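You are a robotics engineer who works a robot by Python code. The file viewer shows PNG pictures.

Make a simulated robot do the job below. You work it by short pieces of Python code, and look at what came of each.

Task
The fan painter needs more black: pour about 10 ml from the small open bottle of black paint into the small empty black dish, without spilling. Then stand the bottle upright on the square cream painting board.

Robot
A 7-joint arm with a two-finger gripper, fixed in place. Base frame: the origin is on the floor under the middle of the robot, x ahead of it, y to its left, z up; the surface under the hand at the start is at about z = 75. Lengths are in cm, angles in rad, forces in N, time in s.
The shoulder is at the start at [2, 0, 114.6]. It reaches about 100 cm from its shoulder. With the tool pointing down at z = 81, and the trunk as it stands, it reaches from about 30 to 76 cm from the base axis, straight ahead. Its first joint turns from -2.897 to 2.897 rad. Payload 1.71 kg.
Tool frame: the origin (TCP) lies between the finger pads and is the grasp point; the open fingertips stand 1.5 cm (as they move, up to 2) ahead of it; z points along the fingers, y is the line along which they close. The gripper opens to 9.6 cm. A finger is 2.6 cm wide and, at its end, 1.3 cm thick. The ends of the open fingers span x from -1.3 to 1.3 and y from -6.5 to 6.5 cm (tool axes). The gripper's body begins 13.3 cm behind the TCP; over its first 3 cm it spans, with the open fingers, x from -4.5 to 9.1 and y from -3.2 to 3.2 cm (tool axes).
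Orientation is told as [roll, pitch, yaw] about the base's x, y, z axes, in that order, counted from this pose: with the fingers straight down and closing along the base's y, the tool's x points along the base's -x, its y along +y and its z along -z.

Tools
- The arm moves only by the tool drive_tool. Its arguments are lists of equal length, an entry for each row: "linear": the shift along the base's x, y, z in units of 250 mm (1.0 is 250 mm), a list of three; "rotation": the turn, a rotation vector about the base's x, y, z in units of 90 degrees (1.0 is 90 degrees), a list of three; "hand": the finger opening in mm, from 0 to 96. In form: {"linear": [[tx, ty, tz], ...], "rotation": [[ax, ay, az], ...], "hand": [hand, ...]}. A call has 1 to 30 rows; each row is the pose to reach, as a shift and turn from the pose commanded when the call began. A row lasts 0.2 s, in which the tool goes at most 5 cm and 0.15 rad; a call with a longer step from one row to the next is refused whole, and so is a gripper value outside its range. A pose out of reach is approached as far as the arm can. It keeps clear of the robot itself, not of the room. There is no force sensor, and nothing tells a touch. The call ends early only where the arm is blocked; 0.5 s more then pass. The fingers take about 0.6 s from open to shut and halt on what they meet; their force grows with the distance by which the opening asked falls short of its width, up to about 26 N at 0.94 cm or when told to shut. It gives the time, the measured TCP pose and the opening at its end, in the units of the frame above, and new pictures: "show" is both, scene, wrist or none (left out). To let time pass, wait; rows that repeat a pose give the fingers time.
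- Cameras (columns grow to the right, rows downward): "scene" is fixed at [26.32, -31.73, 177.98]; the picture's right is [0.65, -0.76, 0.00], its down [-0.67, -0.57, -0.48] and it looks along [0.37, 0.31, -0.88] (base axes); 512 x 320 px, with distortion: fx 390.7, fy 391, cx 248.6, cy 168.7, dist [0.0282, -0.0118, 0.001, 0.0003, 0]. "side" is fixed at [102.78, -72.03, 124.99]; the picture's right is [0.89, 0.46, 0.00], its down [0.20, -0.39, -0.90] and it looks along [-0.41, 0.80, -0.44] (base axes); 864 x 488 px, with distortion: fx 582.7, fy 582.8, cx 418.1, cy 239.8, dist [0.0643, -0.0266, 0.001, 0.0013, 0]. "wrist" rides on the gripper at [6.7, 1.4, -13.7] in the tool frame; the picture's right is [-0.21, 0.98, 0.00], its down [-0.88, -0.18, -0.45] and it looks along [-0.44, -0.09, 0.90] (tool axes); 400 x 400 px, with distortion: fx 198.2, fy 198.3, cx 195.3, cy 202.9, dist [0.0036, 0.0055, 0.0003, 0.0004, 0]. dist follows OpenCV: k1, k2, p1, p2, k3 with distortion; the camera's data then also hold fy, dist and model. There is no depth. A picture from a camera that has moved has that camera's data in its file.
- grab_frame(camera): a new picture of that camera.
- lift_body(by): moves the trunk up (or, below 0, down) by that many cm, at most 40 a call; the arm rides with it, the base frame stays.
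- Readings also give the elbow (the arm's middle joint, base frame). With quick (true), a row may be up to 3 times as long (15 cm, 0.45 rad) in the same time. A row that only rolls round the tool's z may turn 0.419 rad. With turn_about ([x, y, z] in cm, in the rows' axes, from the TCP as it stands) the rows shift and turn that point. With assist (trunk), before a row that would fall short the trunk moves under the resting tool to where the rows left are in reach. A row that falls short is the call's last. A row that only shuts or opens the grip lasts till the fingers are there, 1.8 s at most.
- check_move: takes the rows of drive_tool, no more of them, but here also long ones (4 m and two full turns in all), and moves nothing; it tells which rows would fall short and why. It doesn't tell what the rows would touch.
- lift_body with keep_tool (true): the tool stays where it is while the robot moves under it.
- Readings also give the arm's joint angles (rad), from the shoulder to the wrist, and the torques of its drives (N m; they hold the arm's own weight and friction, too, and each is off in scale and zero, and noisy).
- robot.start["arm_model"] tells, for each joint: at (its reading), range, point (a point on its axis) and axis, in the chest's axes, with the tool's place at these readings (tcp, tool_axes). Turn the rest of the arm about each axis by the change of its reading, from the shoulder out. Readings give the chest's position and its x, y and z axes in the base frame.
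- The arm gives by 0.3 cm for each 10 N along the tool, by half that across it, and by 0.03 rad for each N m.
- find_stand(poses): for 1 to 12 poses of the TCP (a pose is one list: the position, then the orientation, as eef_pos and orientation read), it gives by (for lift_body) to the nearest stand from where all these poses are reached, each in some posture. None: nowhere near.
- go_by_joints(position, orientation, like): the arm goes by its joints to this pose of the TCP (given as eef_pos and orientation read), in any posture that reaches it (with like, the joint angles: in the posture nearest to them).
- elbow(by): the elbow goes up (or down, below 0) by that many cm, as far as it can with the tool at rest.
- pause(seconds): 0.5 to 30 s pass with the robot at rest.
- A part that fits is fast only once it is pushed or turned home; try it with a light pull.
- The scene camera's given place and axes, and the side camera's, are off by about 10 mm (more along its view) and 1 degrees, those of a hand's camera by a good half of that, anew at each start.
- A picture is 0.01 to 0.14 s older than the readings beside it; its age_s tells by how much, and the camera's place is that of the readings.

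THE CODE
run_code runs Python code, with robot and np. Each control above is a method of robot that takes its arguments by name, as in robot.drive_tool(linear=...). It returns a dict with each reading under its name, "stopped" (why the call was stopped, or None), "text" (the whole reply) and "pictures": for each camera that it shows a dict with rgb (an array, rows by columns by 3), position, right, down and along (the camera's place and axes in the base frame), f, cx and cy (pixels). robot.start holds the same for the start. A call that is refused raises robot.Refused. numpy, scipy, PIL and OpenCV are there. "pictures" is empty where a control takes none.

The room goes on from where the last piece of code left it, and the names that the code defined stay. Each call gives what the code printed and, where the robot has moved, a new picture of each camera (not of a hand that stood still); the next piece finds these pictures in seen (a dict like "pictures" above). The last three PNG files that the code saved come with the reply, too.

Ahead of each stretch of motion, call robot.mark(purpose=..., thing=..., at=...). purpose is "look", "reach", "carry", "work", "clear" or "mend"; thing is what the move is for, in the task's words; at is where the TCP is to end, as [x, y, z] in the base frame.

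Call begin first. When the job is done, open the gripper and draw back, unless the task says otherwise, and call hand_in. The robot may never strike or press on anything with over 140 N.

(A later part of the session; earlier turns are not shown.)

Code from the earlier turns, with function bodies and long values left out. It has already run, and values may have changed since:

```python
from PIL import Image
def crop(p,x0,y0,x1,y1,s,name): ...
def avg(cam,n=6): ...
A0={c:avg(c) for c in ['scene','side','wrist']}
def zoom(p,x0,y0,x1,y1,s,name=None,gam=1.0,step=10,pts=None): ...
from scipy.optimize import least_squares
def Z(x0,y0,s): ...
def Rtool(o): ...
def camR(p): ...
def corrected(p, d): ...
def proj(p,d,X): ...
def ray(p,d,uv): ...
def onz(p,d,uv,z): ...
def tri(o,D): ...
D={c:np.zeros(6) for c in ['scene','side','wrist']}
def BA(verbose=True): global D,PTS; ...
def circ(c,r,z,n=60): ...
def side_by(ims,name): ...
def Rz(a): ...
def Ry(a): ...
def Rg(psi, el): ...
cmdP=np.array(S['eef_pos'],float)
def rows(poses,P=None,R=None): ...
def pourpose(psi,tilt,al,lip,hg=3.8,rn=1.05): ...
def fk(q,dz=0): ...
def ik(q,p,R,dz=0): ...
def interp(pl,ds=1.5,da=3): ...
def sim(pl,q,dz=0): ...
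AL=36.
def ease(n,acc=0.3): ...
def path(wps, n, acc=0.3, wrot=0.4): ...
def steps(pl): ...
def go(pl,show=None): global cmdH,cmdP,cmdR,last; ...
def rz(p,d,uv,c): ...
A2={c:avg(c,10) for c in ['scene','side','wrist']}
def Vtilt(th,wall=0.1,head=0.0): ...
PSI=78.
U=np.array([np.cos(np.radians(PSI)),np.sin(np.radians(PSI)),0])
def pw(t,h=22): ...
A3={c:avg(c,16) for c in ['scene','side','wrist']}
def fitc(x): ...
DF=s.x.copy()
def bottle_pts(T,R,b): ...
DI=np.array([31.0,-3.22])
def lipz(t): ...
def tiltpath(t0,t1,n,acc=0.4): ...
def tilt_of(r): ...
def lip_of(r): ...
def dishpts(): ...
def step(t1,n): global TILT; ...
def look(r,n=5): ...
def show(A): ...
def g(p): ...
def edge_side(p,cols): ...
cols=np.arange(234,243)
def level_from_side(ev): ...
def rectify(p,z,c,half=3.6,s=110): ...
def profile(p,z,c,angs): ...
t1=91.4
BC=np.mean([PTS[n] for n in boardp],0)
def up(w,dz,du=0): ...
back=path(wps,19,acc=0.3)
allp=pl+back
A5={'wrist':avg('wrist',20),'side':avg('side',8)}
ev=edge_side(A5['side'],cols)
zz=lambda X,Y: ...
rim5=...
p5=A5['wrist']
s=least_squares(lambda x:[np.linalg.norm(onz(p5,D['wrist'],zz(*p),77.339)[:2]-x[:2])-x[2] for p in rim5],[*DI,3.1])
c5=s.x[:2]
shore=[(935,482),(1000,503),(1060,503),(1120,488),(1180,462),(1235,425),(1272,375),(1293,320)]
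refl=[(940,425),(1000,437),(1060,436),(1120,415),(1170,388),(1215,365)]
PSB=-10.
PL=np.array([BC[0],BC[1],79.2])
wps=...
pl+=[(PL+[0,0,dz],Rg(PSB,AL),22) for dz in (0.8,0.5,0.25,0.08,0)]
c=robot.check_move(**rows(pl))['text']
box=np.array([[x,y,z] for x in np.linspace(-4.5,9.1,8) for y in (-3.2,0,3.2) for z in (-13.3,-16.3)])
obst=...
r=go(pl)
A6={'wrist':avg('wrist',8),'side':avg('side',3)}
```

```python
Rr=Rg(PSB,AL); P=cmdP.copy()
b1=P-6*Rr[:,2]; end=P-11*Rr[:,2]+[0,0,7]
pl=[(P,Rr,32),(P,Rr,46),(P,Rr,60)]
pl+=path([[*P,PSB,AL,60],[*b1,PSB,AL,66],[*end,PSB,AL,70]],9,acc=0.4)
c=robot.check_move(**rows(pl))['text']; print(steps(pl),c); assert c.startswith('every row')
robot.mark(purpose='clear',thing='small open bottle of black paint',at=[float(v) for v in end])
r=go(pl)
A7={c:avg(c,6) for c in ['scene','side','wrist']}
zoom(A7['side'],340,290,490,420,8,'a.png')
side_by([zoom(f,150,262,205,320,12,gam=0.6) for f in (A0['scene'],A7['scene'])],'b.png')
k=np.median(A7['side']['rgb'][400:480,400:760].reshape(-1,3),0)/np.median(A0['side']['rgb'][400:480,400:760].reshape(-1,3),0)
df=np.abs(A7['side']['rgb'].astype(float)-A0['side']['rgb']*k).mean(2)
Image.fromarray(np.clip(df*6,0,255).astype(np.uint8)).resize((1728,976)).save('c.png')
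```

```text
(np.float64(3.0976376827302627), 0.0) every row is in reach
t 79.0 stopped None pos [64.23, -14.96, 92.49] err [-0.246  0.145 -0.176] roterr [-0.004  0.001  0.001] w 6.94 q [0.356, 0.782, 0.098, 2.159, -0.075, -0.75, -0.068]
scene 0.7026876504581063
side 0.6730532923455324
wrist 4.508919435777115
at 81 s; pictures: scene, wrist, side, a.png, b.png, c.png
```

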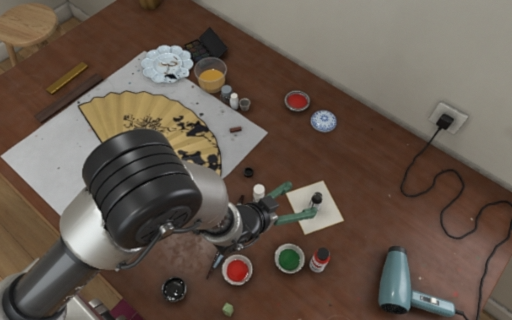

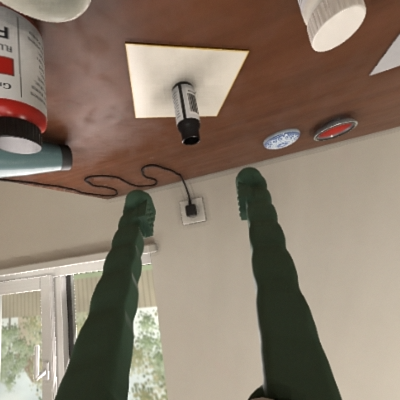

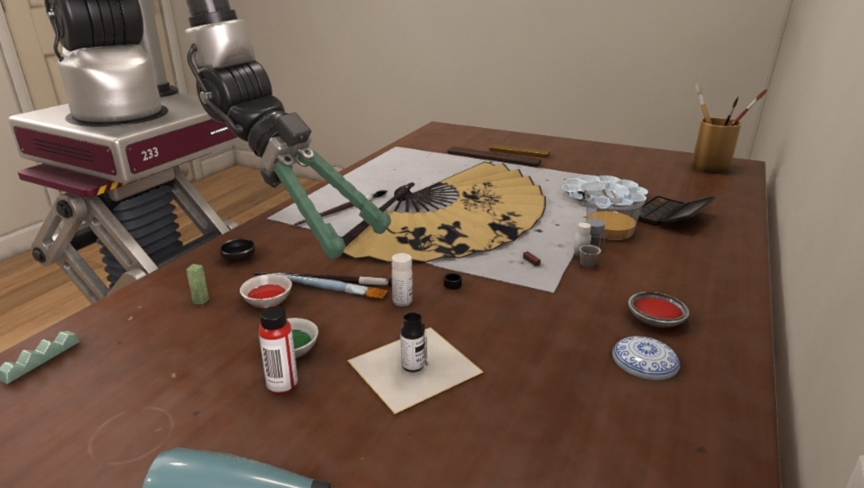

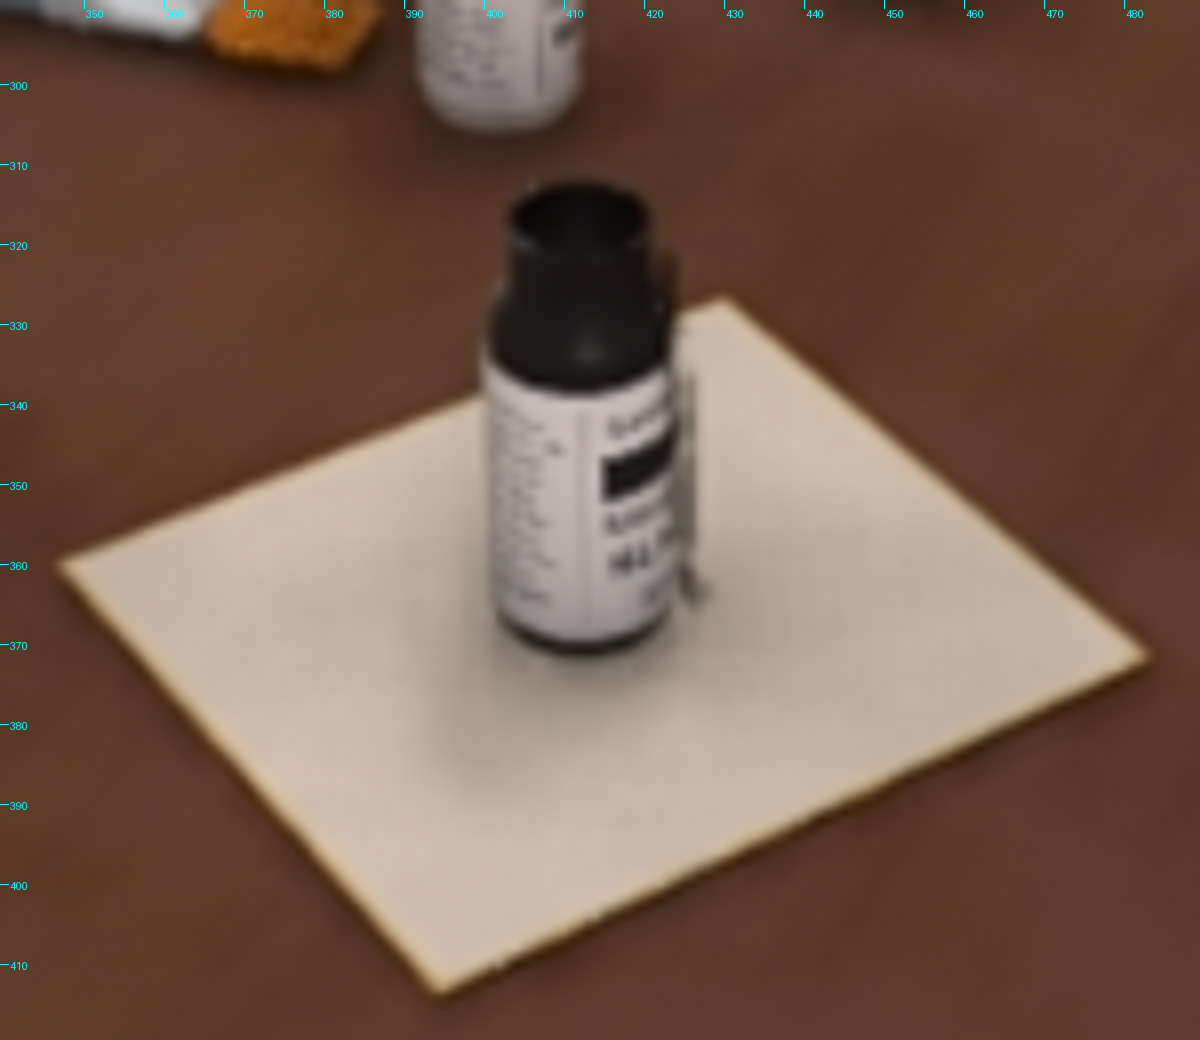

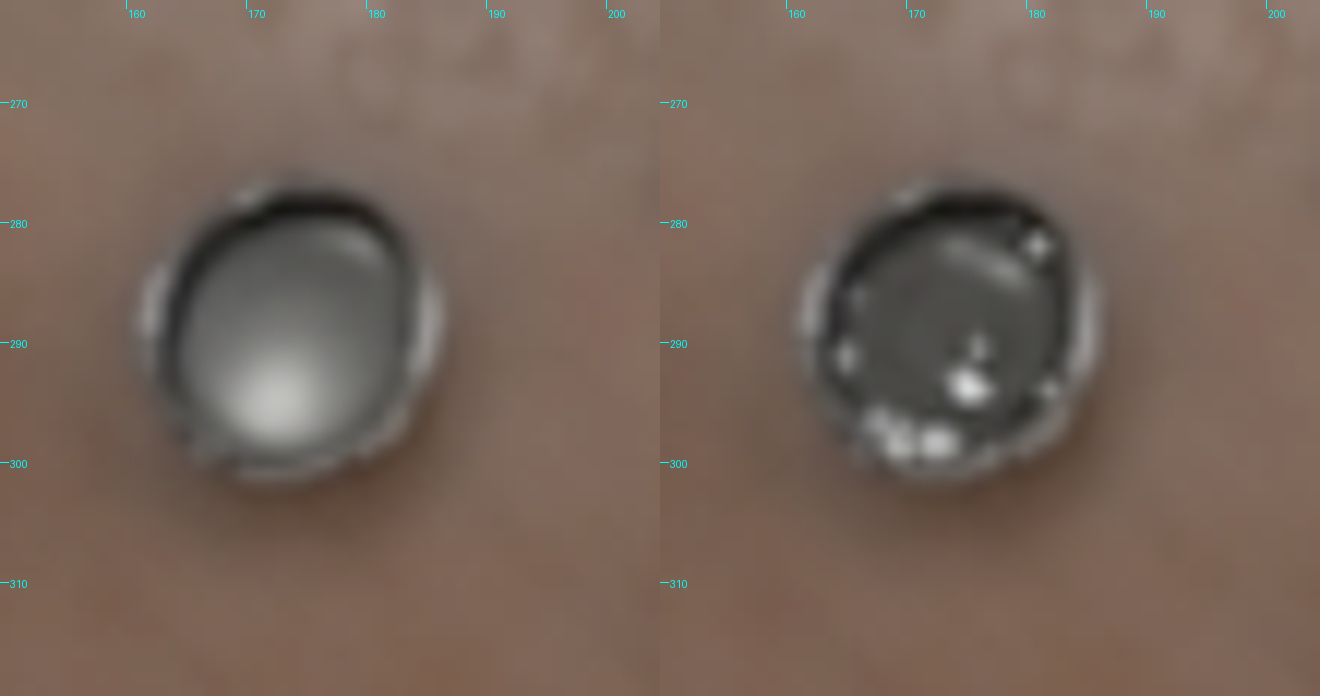

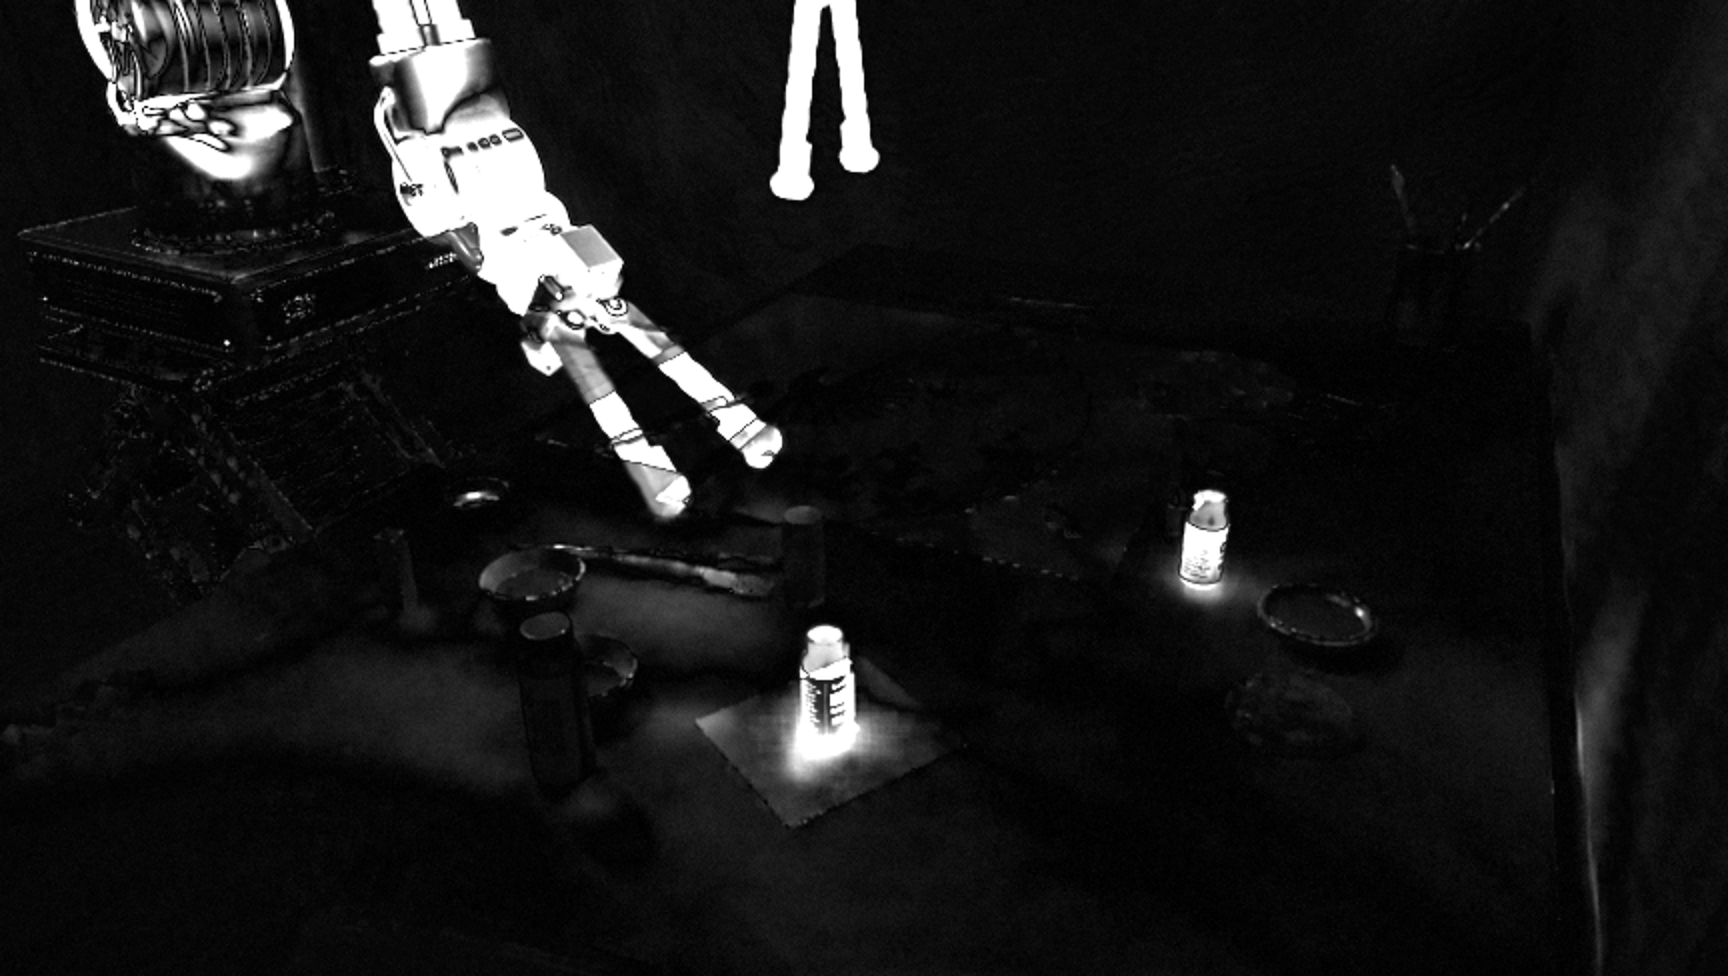

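```python
sd=avg('side',16); G7=g(sd)
print(np.arange(232,243)); 
for v in range(236,256): print(v,G7[v,232:243].round().astype(int))
cs=DF[:2]+DF[7:9]
def farv(rr,z,u):
    P=proj(sd,D['side'],circ(cs,rr,z,720)); far=P[P[:,1]<np.polyval(np.polyfit(P[:,0],P[:,1],1),P[:,0])]; far=far[np.argsort(far[:,0])]; return np.interp(u,far[:,0],far[:,1])
print('crease',farv(2.47,75.75,236),'rim top',farv(2.95+.06,77.34+.135,236))
for H in (76.1,76.2,76.3): print(H,'mirror of rim',farv(2.95-.06,2*H-77.34-.135,236),'ml',np.pi*2.6**2*(H-75.75))
side_by([zoom(f,215,232,260,264,16,gam=0.45,step=5) for f in (A0['side'],sd)],'a.png')
zoom(A7['wrist'],150,65,225,155,11,'b.png')
```

```text
side 0.7354720470349783
[232 233 234 235 236 237 238 239 240 241 242]
236 [56 55 55 55 54 55 55 55 55 55 56]
237 [55 55 55 54 55 55 55 56 56 57 57]
238 [56 57 58 59 59 56 52 50 50 51 51]
239 [67 67 66 64 57 49 40 33 30 29 29]
240 [68 52 39 31 28 26 22 20 18 16 15]
241 [32 28 25 24 24 24 24 23 20 18 17]
242 [23 28 31 32 32 32 30 28 25 23 20]
243 [29 33 37 39 39 38 36 33 30 26 22]
244 [34 39 44 47 48 47 43 38 33 28 25]
245 [36 44 50 54 57 56 48 38 30 26 21]
246 [31 34 35 37 39 38 31 24 18 16 14]
247 [18 18 17 16 17 17 15 15 14 13 13]
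248 [13 13 13 13 13 14 14 14 14 14 14]
249 [14 14 15 15 15 15 15 14 14 13 13]
250 [15 16 17 18 18 19 18 18 18 16 16]
251 [18 21 22 24 24 26 26 27 29 33 41]
252 [25 27 28 32 34 35 37 40 48 60 78]
253 [35 36 40 44 46 48 49 51 52 52 49]
254 [35 35 37 36 37 35 33 32 31 30 25]
255 [23 24 24 24 24 24 23 22 22 21 21]
crease 248.10917808871926 rim top 238.1619865397794
76.1 mirror of rim 252.2079267510656 ml 7.43300821839333
76.2 mirror of rim 251.21210030223233 ml 9.556724852220212
76.3 mirror of rim 250.21547443472255 ml 11.68044148604679
at 84 s; pictures: a.png, b.png
```

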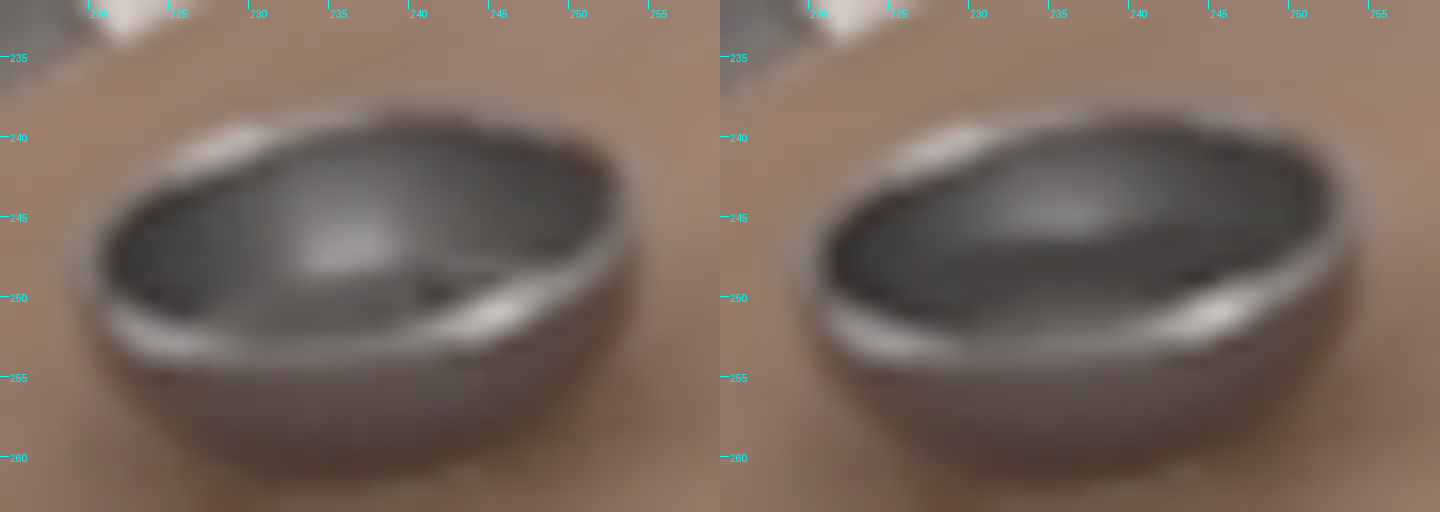

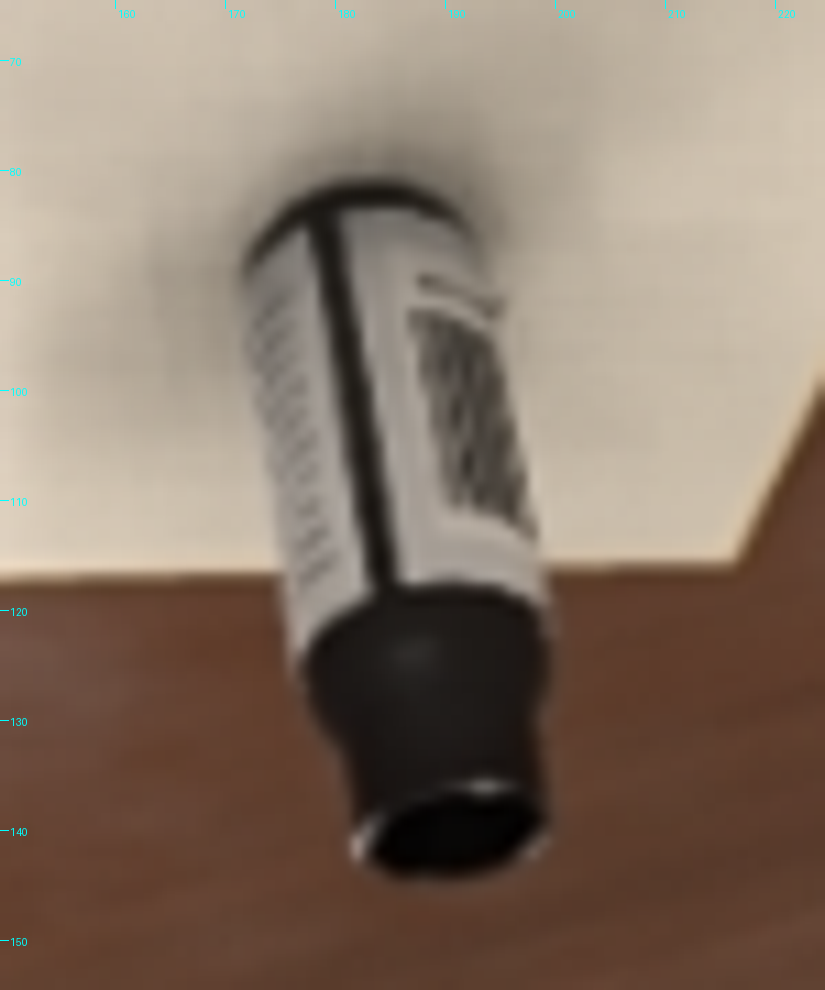

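Request:
hand_in()

```text
Handed in.
```

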